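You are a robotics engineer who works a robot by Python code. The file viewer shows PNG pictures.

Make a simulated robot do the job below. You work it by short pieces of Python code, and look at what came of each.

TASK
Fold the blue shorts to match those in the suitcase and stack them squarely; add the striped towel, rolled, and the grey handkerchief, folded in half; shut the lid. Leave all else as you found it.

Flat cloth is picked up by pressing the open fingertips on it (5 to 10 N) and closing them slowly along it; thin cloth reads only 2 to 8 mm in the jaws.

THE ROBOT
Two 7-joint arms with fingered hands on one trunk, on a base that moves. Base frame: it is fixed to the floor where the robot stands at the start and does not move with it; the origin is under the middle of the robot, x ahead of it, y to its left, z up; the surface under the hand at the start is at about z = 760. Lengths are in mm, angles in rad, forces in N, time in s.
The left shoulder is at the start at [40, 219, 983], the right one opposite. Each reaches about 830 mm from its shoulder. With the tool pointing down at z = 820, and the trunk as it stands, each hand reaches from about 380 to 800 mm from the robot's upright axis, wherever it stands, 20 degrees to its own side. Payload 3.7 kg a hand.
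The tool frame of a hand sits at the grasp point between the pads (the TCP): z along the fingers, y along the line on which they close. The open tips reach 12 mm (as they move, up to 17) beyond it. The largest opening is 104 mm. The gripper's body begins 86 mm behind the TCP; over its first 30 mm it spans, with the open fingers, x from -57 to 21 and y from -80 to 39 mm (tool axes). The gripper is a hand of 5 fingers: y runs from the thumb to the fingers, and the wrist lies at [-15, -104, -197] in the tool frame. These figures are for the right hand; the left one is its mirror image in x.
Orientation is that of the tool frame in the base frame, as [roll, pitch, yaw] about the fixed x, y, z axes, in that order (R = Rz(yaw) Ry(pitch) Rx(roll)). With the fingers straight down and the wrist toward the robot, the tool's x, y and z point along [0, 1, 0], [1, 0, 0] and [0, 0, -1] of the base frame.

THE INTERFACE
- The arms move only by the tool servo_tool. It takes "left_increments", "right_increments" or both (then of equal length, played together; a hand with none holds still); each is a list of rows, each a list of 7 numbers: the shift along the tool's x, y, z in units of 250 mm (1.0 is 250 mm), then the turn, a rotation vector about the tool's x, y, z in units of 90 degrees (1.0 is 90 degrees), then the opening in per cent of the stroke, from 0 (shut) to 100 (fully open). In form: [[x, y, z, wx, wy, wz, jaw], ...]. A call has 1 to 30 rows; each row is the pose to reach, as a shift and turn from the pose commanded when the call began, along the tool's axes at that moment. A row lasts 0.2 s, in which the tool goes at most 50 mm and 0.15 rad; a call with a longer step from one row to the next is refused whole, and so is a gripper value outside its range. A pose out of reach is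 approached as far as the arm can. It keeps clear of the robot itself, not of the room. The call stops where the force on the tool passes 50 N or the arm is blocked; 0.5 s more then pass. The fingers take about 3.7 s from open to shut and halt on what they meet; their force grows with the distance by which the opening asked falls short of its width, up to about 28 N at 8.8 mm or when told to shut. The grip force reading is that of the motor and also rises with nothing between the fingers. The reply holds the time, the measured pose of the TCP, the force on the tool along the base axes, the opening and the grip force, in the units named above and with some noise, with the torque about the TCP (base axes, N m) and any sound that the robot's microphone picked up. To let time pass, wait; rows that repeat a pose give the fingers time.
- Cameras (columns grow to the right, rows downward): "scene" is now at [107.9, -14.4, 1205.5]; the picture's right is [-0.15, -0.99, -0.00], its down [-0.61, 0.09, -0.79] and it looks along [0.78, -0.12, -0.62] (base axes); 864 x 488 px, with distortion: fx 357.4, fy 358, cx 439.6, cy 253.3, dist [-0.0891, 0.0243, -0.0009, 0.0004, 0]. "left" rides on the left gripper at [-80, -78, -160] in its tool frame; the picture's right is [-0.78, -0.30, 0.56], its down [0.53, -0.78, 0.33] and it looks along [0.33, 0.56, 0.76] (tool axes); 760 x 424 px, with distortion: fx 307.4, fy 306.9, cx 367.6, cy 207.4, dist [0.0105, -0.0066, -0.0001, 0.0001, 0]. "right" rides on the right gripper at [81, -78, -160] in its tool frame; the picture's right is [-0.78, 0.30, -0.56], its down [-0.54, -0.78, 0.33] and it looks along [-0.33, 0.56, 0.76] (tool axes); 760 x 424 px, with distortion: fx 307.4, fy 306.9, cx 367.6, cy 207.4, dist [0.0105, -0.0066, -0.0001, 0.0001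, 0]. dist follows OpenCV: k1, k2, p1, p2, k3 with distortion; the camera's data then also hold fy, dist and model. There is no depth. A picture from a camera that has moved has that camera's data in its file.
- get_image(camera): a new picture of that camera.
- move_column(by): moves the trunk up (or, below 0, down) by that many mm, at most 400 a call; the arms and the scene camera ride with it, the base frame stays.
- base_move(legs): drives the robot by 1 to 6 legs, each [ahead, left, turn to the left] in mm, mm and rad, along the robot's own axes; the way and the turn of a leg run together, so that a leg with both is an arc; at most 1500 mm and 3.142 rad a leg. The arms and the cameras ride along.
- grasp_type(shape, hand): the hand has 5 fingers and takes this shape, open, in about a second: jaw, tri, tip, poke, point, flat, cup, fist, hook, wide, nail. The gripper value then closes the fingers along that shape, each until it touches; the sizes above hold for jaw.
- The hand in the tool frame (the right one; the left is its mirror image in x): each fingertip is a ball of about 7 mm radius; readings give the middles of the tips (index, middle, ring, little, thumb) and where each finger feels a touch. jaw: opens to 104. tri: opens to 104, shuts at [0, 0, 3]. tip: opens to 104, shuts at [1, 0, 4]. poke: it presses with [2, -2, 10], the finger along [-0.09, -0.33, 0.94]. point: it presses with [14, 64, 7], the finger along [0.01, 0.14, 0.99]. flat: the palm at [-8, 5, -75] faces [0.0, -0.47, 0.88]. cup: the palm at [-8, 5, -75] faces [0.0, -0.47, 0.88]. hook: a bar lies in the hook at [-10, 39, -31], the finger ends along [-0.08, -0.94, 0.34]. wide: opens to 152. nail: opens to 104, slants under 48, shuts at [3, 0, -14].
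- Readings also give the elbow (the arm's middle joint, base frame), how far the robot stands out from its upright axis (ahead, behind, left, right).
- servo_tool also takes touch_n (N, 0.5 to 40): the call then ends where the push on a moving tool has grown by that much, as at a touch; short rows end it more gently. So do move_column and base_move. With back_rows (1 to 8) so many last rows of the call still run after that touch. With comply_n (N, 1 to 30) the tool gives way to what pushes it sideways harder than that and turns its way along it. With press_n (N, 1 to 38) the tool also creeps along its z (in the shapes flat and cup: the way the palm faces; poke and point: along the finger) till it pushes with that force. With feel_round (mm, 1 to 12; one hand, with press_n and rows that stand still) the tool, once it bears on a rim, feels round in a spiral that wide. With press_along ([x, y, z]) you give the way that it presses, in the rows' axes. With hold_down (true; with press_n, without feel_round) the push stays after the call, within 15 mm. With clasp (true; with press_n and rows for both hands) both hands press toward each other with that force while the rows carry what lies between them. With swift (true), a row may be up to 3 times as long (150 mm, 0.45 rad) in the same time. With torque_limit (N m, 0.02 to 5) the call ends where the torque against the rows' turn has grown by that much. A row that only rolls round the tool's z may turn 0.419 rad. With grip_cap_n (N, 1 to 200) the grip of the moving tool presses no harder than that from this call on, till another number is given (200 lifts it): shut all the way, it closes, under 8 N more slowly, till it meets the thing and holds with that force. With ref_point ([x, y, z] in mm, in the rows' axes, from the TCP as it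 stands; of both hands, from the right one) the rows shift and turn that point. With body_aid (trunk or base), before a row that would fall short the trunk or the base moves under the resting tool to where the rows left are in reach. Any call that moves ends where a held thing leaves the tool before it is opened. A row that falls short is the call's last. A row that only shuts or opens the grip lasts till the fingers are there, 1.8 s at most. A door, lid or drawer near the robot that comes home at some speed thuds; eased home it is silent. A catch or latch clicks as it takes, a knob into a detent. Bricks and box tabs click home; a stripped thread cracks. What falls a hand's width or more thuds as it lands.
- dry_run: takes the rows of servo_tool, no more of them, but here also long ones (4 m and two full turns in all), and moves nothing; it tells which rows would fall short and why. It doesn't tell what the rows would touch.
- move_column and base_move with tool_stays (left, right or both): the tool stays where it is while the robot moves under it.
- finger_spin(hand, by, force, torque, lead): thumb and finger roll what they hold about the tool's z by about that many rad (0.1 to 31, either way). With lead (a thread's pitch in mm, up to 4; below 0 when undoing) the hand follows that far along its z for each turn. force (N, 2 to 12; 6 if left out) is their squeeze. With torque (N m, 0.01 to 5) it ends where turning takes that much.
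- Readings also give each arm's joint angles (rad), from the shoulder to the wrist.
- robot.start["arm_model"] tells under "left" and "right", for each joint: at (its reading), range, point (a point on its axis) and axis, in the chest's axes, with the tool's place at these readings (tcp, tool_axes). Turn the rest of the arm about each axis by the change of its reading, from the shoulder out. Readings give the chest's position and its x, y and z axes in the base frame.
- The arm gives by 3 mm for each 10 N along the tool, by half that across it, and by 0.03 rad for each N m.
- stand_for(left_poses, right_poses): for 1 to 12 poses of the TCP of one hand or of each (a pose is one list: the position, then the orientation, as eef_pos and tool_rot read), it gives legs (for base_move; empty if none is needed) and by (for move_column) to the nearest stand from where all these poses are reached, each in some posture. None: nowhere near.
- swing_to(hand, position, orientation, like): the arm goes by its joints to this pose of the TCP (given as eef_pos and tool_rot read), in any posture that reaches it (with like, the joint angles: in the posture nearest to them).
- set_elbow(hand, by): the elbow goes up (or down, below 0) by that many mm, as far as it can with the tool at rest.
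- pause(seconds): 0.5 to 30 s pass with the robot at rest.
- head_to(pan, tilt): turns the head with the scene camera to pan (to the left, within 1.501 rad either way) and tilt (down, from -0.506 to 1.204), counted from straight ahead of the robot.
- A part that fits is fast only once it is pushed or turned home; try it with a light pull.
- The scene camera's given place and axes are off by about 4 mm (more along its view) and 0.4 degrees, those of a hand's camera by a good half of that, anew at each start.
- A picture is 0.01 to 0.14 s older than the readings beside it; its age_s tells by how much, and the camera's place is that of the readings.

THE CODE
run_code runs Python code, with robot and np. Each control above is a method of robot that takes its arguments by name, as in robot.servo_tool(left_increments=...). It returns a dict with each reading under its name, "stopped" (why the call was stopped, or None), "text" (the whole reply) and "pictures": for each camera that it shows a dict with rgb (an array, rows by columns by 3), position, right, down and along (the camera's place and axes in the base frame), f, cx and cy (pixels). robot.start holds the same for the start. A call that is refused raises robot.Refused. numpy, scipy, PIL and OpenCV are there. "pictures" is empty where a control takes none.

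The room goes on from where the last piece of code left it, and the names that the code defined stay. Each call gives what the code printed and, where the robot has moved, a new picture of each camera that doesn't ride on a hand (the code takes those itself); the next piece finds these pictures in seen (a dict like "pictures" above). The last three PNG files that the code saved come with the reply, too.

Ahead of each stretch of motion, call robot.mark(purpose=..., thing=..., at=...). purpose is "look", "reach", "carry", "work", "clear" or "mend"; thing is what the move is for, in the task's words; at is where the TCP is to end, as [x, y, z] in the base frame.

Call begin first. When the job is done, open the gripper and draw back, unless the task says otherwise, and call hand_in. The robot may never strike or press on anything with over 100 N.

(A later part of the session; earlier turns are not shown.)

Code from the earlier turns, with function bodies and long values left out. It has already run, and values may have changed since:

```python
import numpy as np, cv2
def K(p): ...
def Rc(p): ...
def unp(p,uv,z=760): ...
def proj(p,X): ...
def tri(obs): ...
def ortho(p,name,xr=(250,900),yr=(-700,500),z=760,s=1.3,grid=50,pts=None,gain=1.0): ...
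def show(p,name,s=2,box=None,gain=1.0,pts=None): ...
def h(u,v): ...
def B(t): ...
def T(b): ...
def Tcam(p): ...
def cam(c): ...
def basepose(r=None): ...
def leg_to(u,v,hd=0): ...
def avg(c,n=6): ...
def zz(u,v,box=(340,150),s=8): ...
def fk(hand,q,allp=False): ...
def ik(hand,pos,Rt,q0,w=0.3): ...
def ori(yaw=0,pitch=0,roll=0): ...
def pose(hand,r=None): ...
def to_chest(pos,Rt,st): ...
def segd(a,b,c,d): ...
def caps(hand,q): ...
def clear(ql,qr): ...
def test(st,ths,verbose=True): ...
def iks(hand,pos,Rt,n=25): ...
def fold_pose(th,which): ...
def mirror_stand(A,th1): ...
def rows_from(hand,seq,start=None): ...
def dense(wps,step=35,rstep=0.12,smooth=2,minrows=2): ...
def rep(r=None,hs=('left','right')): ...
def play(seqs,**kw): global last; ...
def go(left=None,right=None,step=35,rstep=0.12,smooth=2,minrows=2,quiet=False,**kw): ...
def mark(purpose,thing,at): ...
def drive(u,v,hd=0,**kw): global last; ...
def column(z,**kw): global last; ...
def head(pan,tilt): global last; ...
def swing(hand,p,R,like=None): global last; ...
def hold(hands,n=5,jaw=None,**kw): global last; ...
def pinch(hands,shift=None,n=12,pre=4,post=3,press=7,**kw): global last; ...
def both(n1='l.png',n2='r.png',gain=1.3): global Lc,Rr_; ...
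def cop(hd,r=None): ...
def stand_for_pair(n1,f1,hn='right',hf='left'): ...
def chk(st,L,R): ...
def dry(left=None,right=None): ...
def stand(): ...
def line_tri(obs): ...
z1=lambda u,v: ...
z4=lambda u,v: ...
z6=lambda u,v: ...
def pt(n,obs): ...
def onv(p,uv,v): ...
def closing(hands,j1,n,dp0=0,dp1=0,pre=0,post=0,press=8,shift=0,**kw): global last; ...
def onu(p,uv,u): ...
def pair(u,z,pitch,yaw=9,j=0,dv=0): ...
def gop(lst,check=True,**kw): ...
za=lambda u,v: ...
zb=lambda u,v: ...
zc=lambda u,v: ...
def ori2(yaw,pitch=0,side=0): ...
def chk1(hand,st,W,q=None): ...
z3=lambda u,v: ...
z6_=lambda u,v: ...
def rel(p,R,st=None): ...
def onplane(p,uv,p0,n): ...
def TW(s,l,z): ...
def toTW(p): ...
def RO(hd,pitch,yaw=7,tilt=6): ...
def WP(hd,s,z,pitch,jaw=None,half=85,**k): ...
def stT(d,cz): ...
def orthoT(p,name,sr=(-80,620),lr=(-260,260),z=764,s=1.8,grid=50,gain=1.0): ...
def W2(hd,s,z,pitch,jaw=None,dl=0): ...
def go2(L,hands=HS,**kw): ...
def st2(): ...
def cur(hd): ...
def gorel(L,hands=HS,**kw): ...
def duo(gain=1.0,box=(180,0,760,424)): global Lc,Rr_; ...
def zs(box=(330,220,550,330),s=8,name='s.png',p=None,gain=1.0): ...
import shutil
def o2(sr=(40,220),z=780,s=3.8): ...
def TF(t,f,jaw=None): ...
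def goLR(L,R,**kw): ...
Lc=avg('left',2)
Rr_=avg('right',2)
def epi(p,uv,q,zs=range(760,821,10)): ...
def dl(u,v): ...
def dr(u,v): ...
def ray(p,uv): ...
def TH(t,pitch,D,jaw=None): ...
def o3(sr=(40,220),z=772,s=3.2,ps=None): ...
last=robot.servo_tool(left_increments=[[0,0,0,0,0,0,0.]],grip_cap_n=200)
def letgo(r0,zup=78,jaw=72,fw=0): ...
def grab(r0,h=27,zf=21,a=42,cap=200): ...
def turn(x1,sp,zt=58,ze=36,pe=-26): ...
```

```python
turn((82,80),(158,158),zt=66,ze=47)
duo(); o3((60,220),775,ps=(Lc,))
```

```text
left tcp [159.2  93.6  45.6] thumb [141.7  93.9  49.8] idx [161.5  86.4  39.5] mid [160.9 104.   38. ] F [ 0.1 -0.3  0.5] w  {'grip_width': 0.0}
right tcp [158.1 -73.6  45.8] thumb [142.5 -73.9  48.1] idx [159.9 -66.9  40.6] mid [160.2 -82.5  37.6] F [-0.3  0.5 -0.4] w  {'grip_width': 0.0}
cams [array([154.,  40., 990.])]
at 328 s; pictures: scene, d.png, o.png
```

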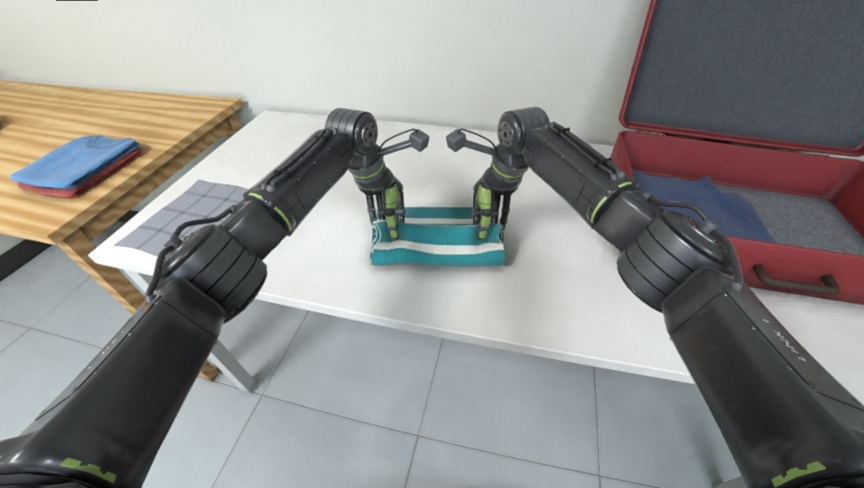

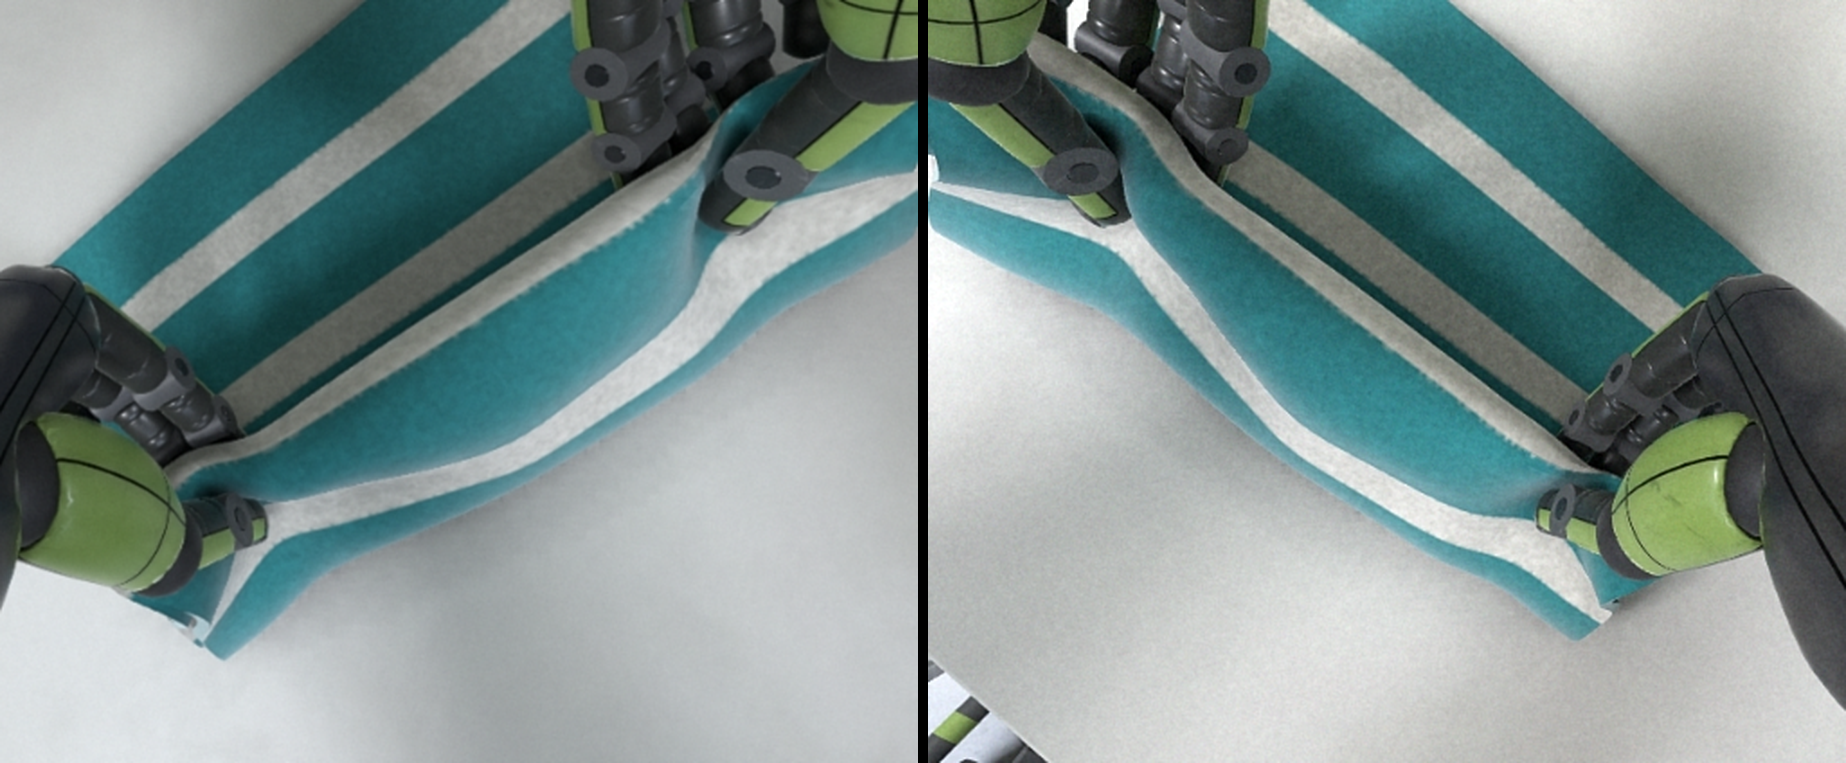

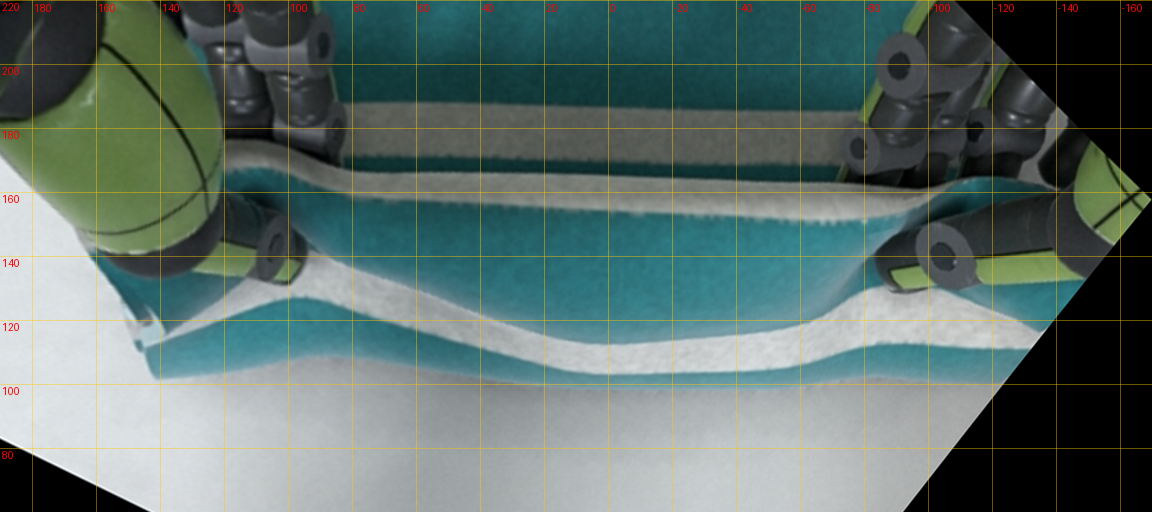

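```python
letgo((112,110),zup=90,jaw=82,fw=8)
duo(); o3((60,300),775,ps=(Lc,Rr_),s=2.8)
```

```text
left tcp [136.6  91.9  90.4] thumb [91.7 97.6 66.9] idx [182.   80.3 108.7] mid [183.8  96.6 107.5] F [-0.4  0.3  0.5] w  {'grip_width': 86.1}
right tcp [135.7 -71.9  89.7] thumb [ 91.7 -77.1  66.2] idx [180.4 -60.  107.1] mid [183.1 -76.7 105.9] F [-0.5  0.6 -0.6] w  {'grip_width': 84.0}
cams [array([-10.,  37., 963.]), array([-11., -18., 966.])]
at 332 s; pictures: scene, d.png, o.png
```

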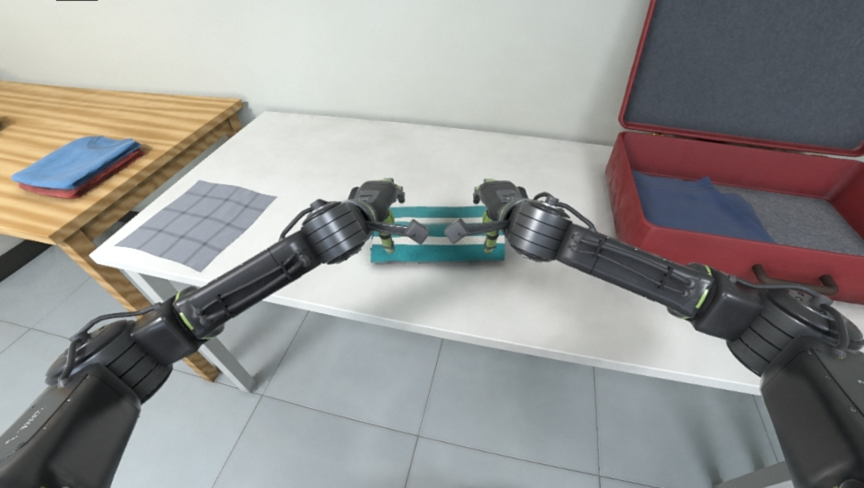

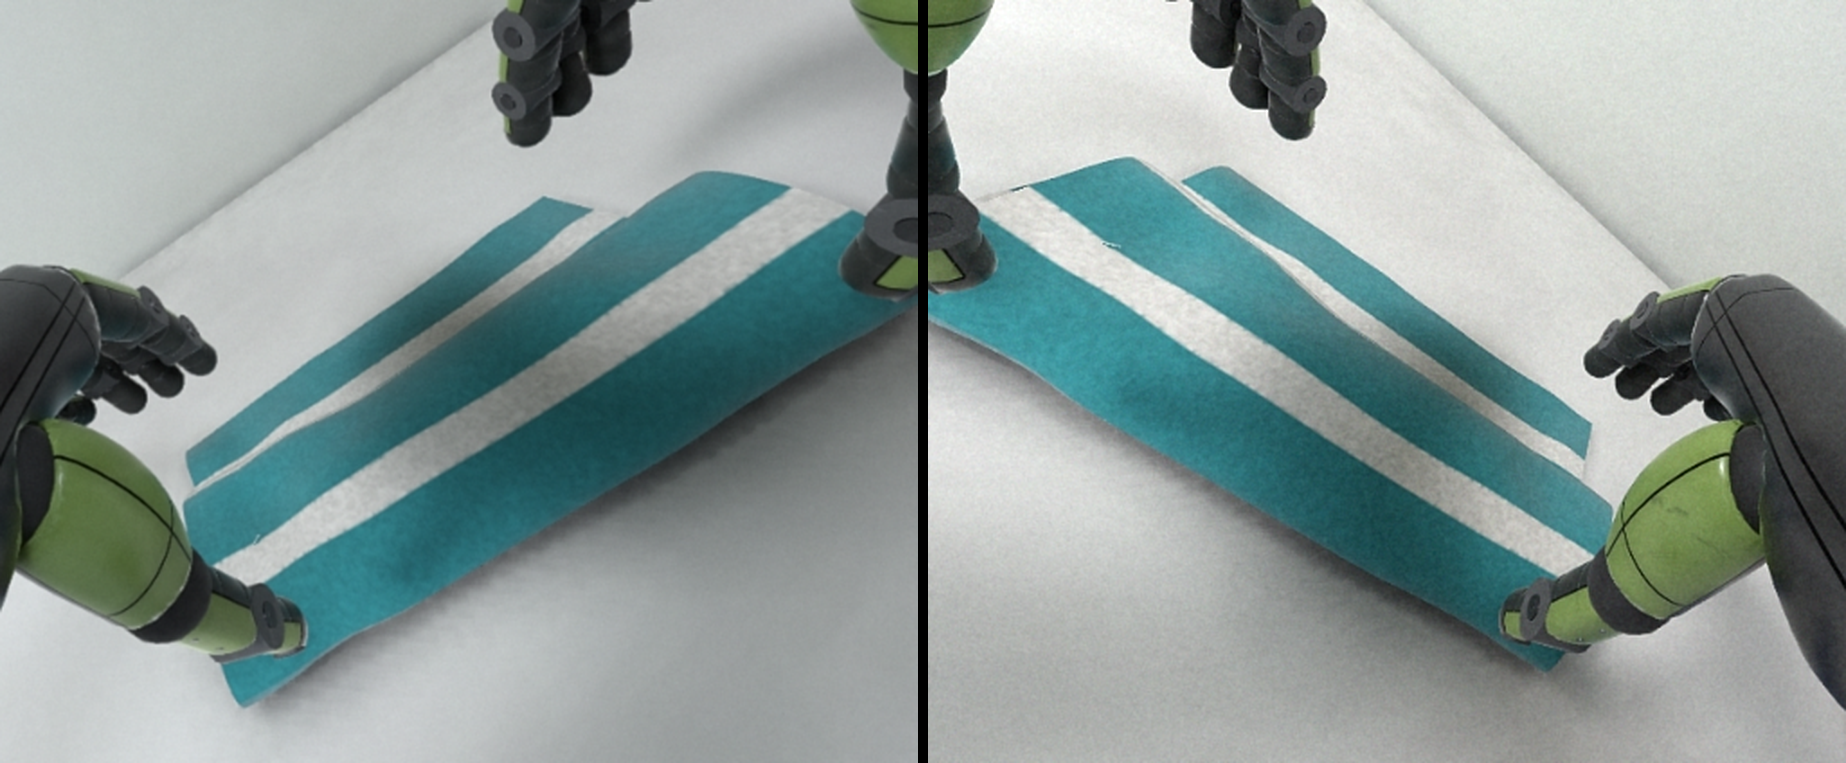

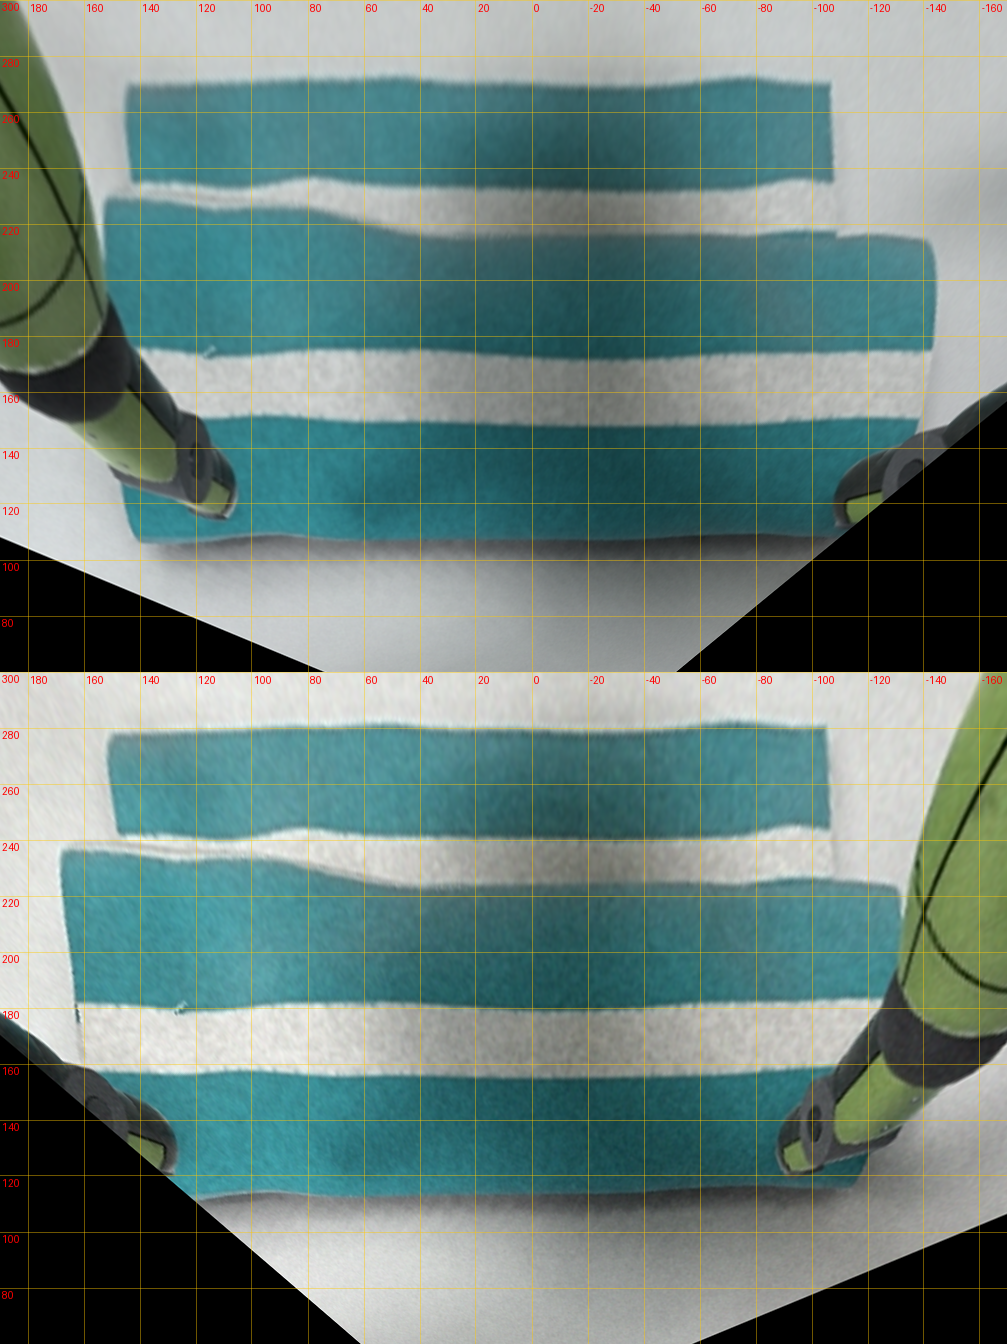

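```python
grab((114,119),h=46,zf=34,a=60,cap=18)
duo(); shutil.copy('d.png','d0.png')
def gap(hd):
    t=np.array(last[hd+'_fingertips']); return np.linalg.norm(t[4]-(t[0]+t[1])/2)
print(gap('left'),gap('right'))
if min(gap('left'),gap('right'))>19:
    turn((84,86),(156,158),zt=68,ze=50)
    duo(); o3((60,260),775,ps=(Lc,))
```

```text
left tcp [138.8  91.6  39.7] thumb [99.9 97.4 11.7] idx [179.9  79.5  61.2] mid [182.3  96.2  59.9] F [-0.1 -0.   0. ] w  {'grip_width': 80.2}
right tcp [144.4 -72.4  39.7] thumb [106.3 -78.5  11.7] idx [185.4 -59.8  60.8] mid [187.2 -76.9  60.2] F [ 0.1  0.3 -0.4] w  {'grip_width': 81.0}
left tcp [145.5  92.   28.4] thumb [135.3  94.2  17.5] idx [156.6  84.8  29.7] mid [157.9 101.3  28.6] F [ 0.  -0.6  2.2] w  {'grip_width': 7.0}
right tcp [150.5 -70.8  30.3] thumb [135.8 -72.   16. ] idx [163.1 -63.1  33.9] mid [164.5 -78.9  32.5] F [-0.8  1.6  2.2] w  {'grip_width': 12.2}
grip 0.0 0.1
24.850653914937528 32.91314327134374
left tcp [156.9  92.6  49.6] thumb [140.1  95.   53. ] idx [157.   90.2  46.7] mid [157.  103.7  43.4] F [ 0.6 -1.2  0.5] w  {'grip_width': 0.0}
right tcp [158.2 -73.7  48.1] thumb [140.1 -74.4  52.2] idx [160.5 -69.5  43. ] mid [160.1 -83.4  40.2] F [-0.6  1.  -0.2] w  {'grip_width': 0.0}
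cams [array([151.,  38., 994.])]
at 339 s; pictures: scene, d0.png, d.png, o.png
```

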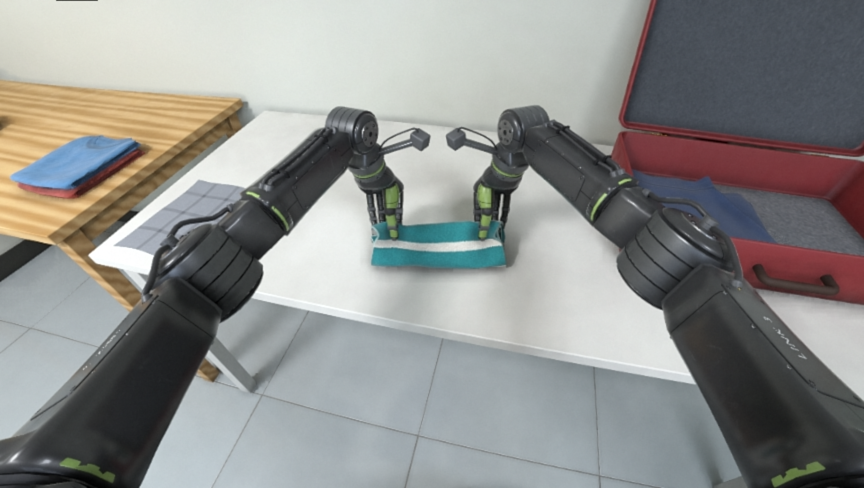

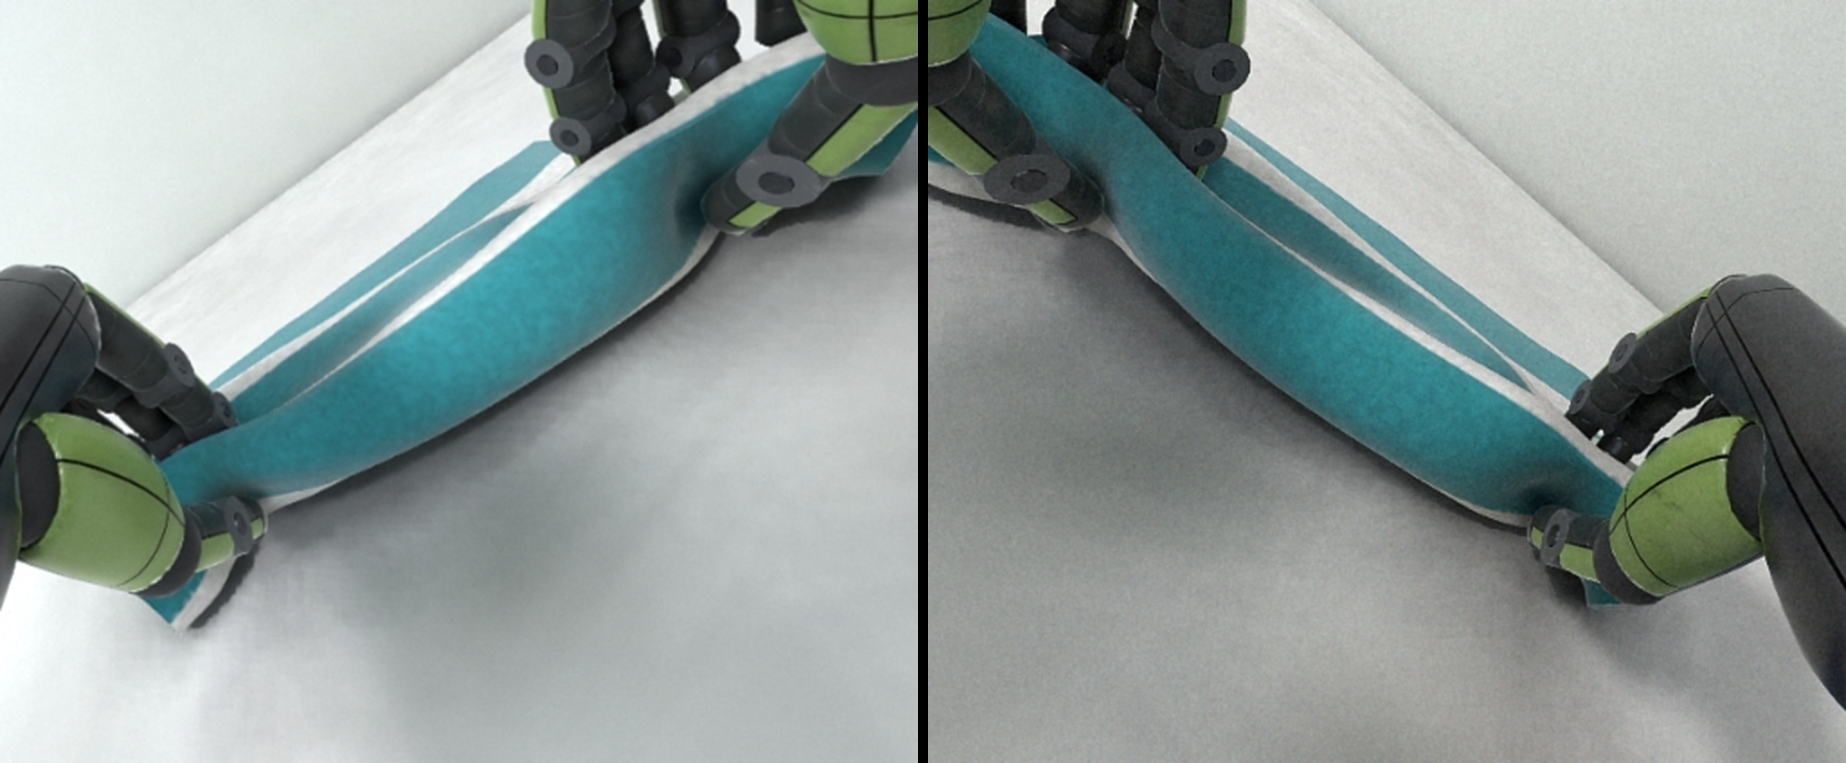

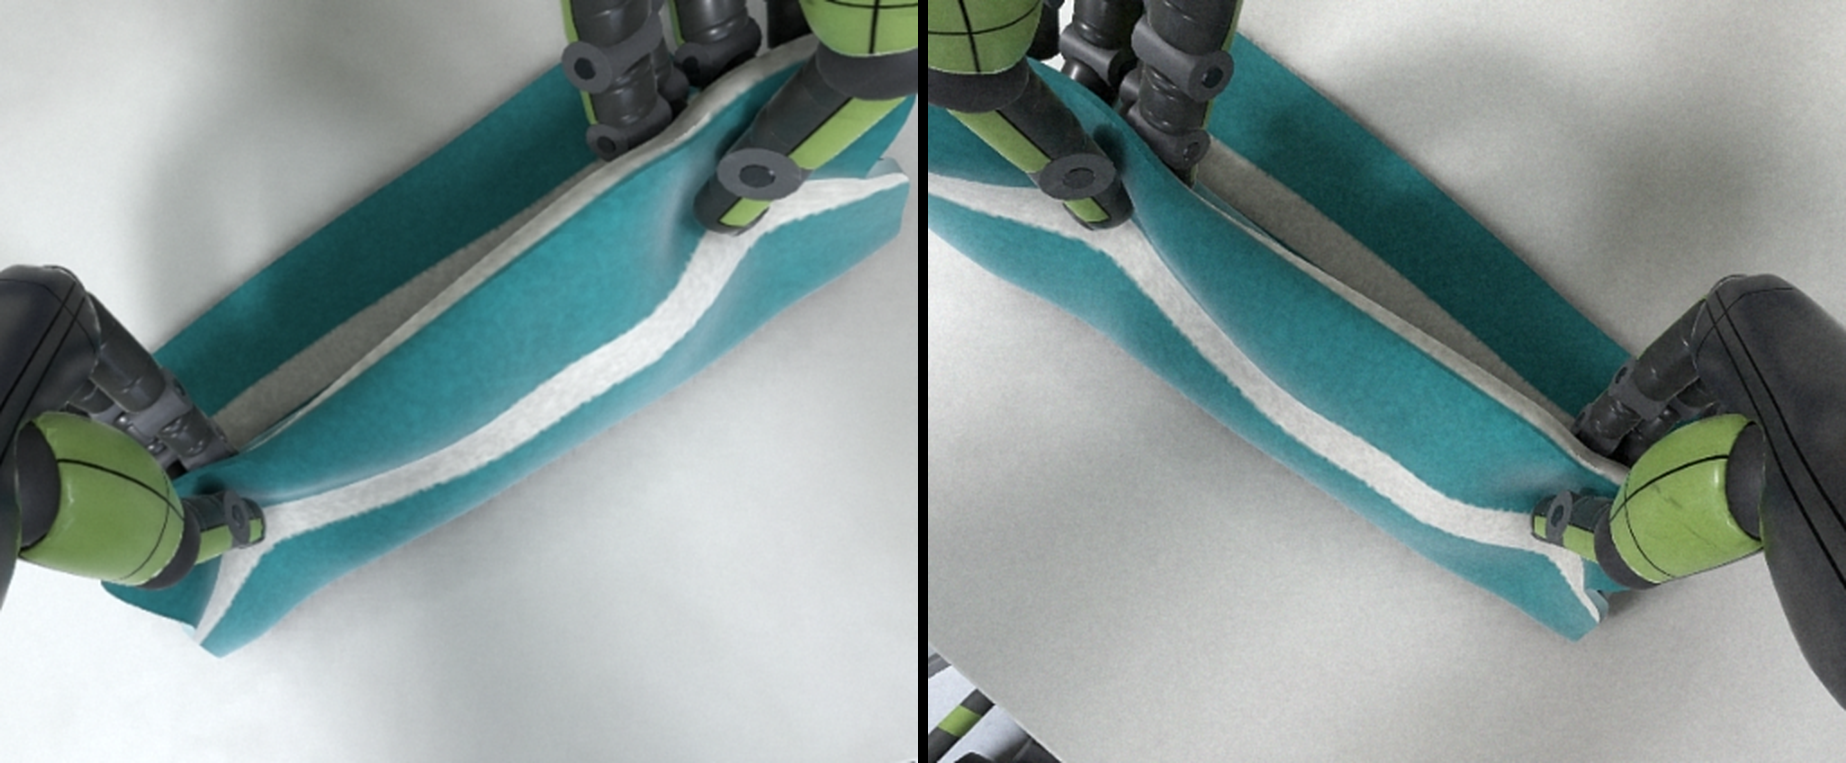

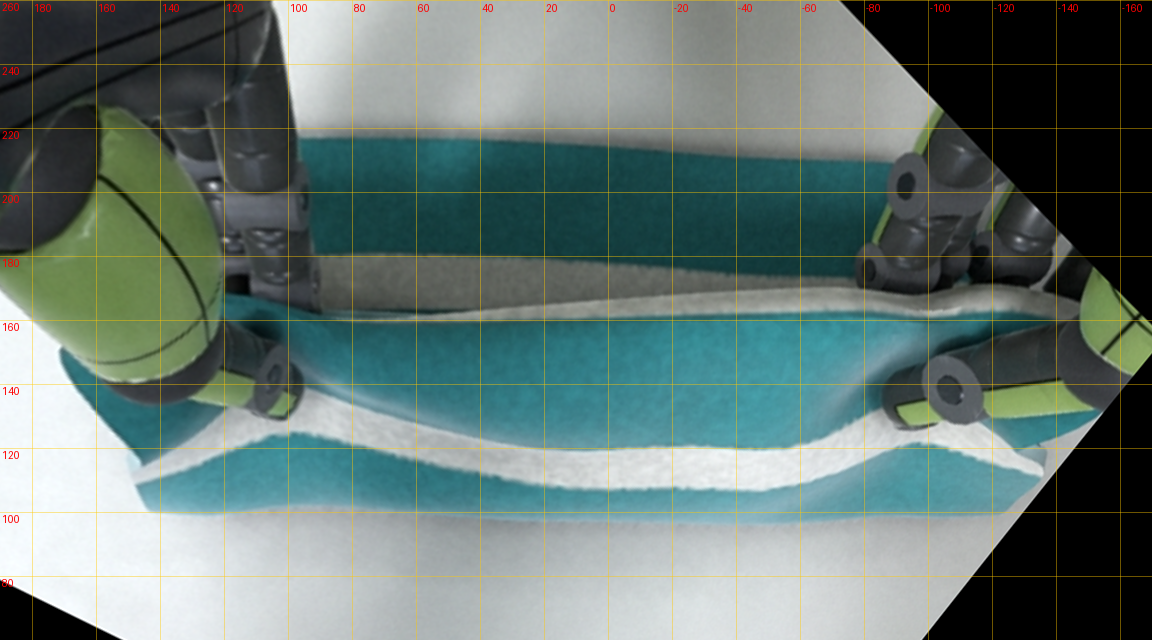

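```python
letgo((106,108),zup=92,jaw=84,fw=0)
duo(); o3((60,260),775,ps=(Lc,Rr_),s=2.8)
```

```text
left tcp [131.8  92.8  92.1] thumb [85.3 98.6 67.8] idx [178.5  80.1 109.1] mid [180.6  97.8 108.3] F [-0.  -0.2  0.1] w  {'grip_width': 86.1}
right tcp [133.4 -72.6  91.8] thumb [ 86.9 -78.7  67.5] idx [179.6 -60.  109.2] mid [181.3 -76.9 108.6] F [0.2 0.7 0. ] w  {'grip_width': 85.6}
cams [array([-14.,  39., 966.]), array([-14., -19., 968.])]
at 343 s; pictures: scene, d.png, o.png
```

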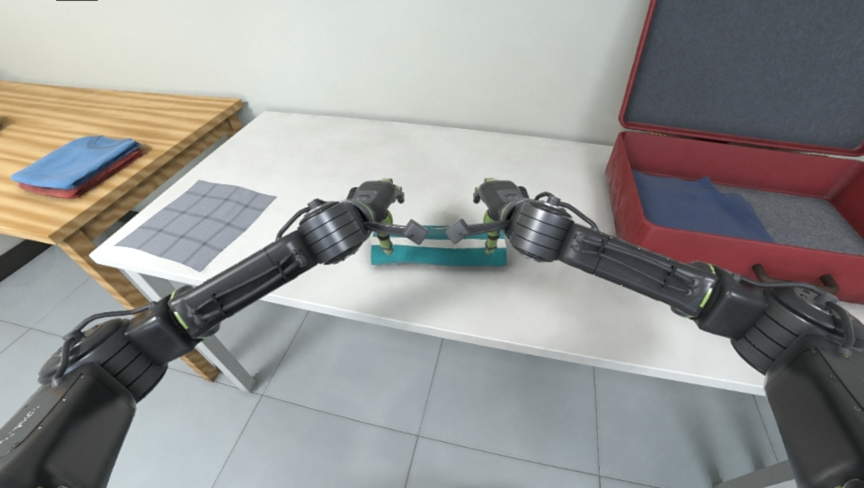

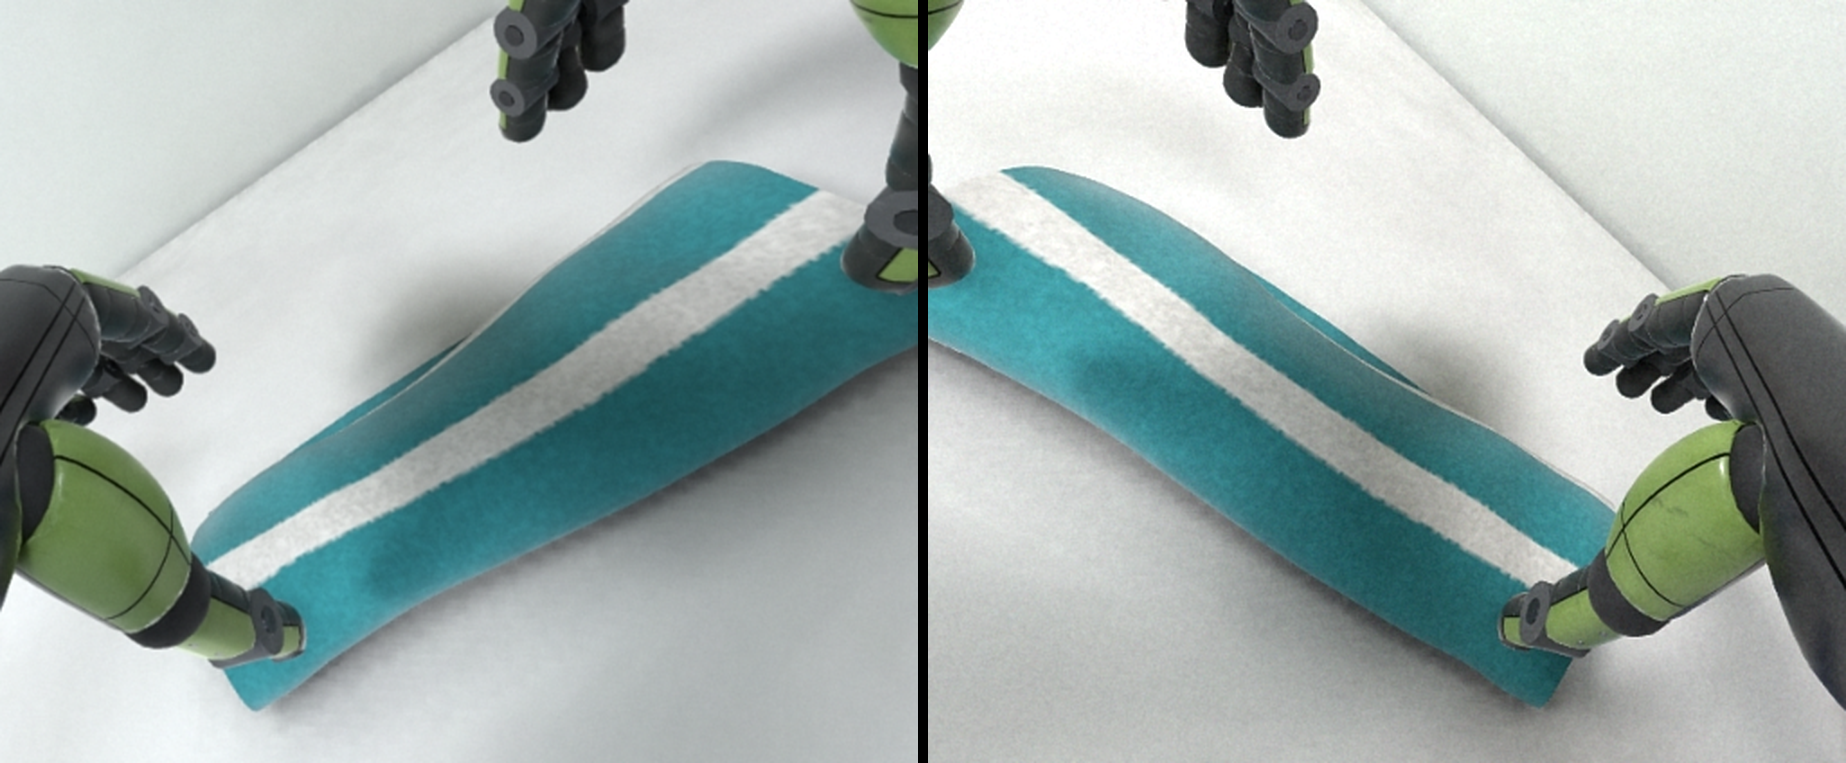

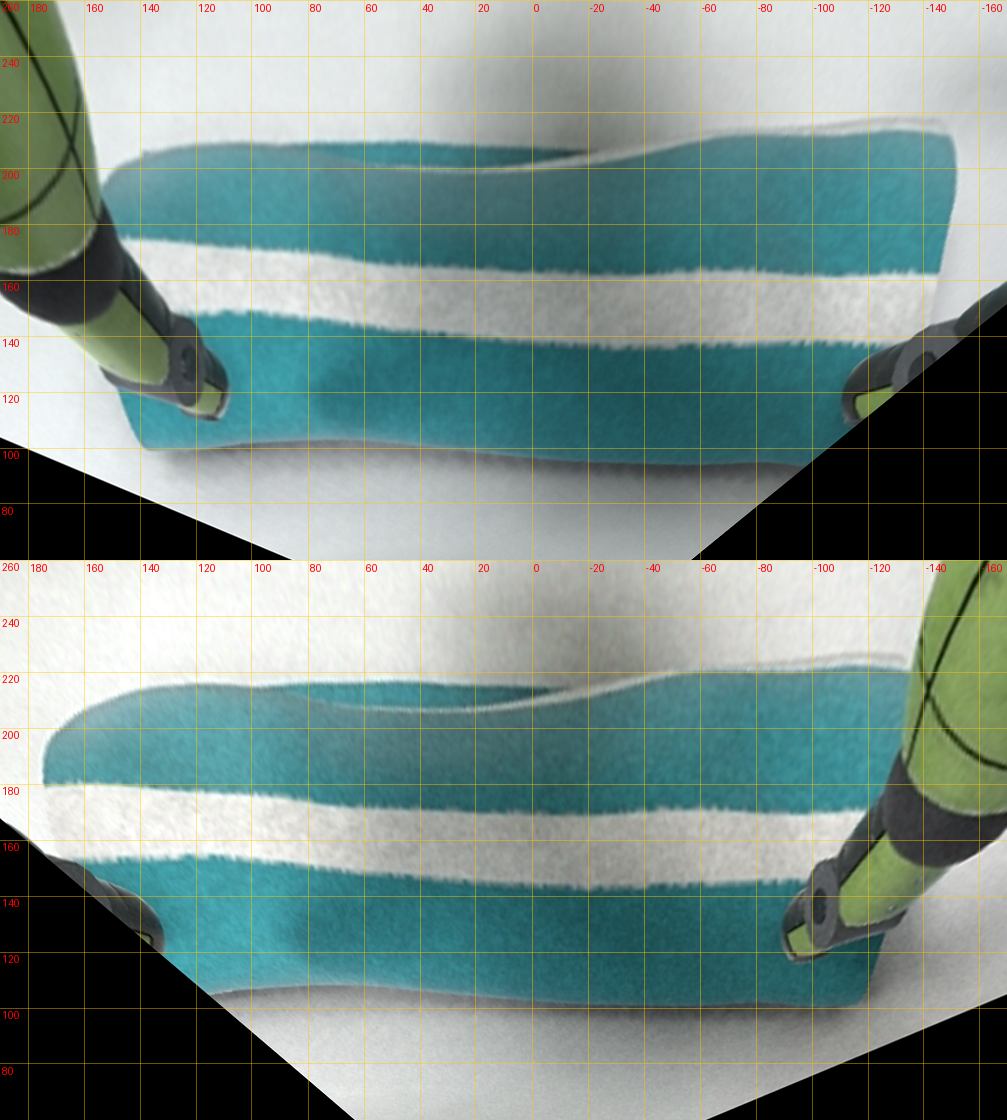

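```python
grab((106,103),h=51,zf=37,a=60,cap=18)
print(gap('left'),gap('right'))
if min(gap('left'),gap('right'))>19:
    turn((86,84),(158,158),zt=58,ze=49)
duo(); o3((60,260),775,ps=(Lc,)); S=avg('scene',2); zs((340,195,540,295),8)
```

```text
left tcp [131.2  92.1  41.9] thumb [93.9 97.9 11.8] idx [172.   80.4  66. ] mid [173.8  96.6  64.9] F [-0.1  0.2  0.4] w  {'grip_width': 84.5}
right tcp [128.3 -71.7  41.5] thumb [ 89.8 -77.4  11.1] idx [169.3 -59.   65.7] mid [171.8 -76.7  65.6] F [-0.4  0.5  0.3] w  {'grip_width': 83.4}
left tcp [137.6  91.5  30.1] thumb [130.8  90.9  23.9] idx [152.8  83.1  36.8] mid [156.  100.5  37.7] F [-0.3 -0.9  0.5] w  {'grip_width': 17.3}
right tcp [134.  -71.9  30.2] thumb [128.1 -71.6  25.6] idx [148.5 -63.5  37.4] mid [151.6 -80.   37.5] F [-0.2  1.5  2.4] w  {'grip_width': 18.1}
grip 17.7 18.1
27.164959046536403 24.93015242632904
left tcp [158.9  93.3  48.3] thumb [146.   92.2  51. ] idx [168.3  85.7  39.8] mid [168.2 102.4  37.8] F [ 0.  -0.7  0.4] w  {'grip_width': 8.6}
right tcp [158.7 -73.5  48.5] thumb [146.9 -72.7  51.4] idx [167.2 -65.2  41.7] mid [167.2 -82.8  39. ] F [-0.5  0.6  0. ] w  {'grip_width': 8.4}
cams [array([154.,  40., 993.])]
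at 351 s; pictures: scene, d.png, o.png, s.png
```

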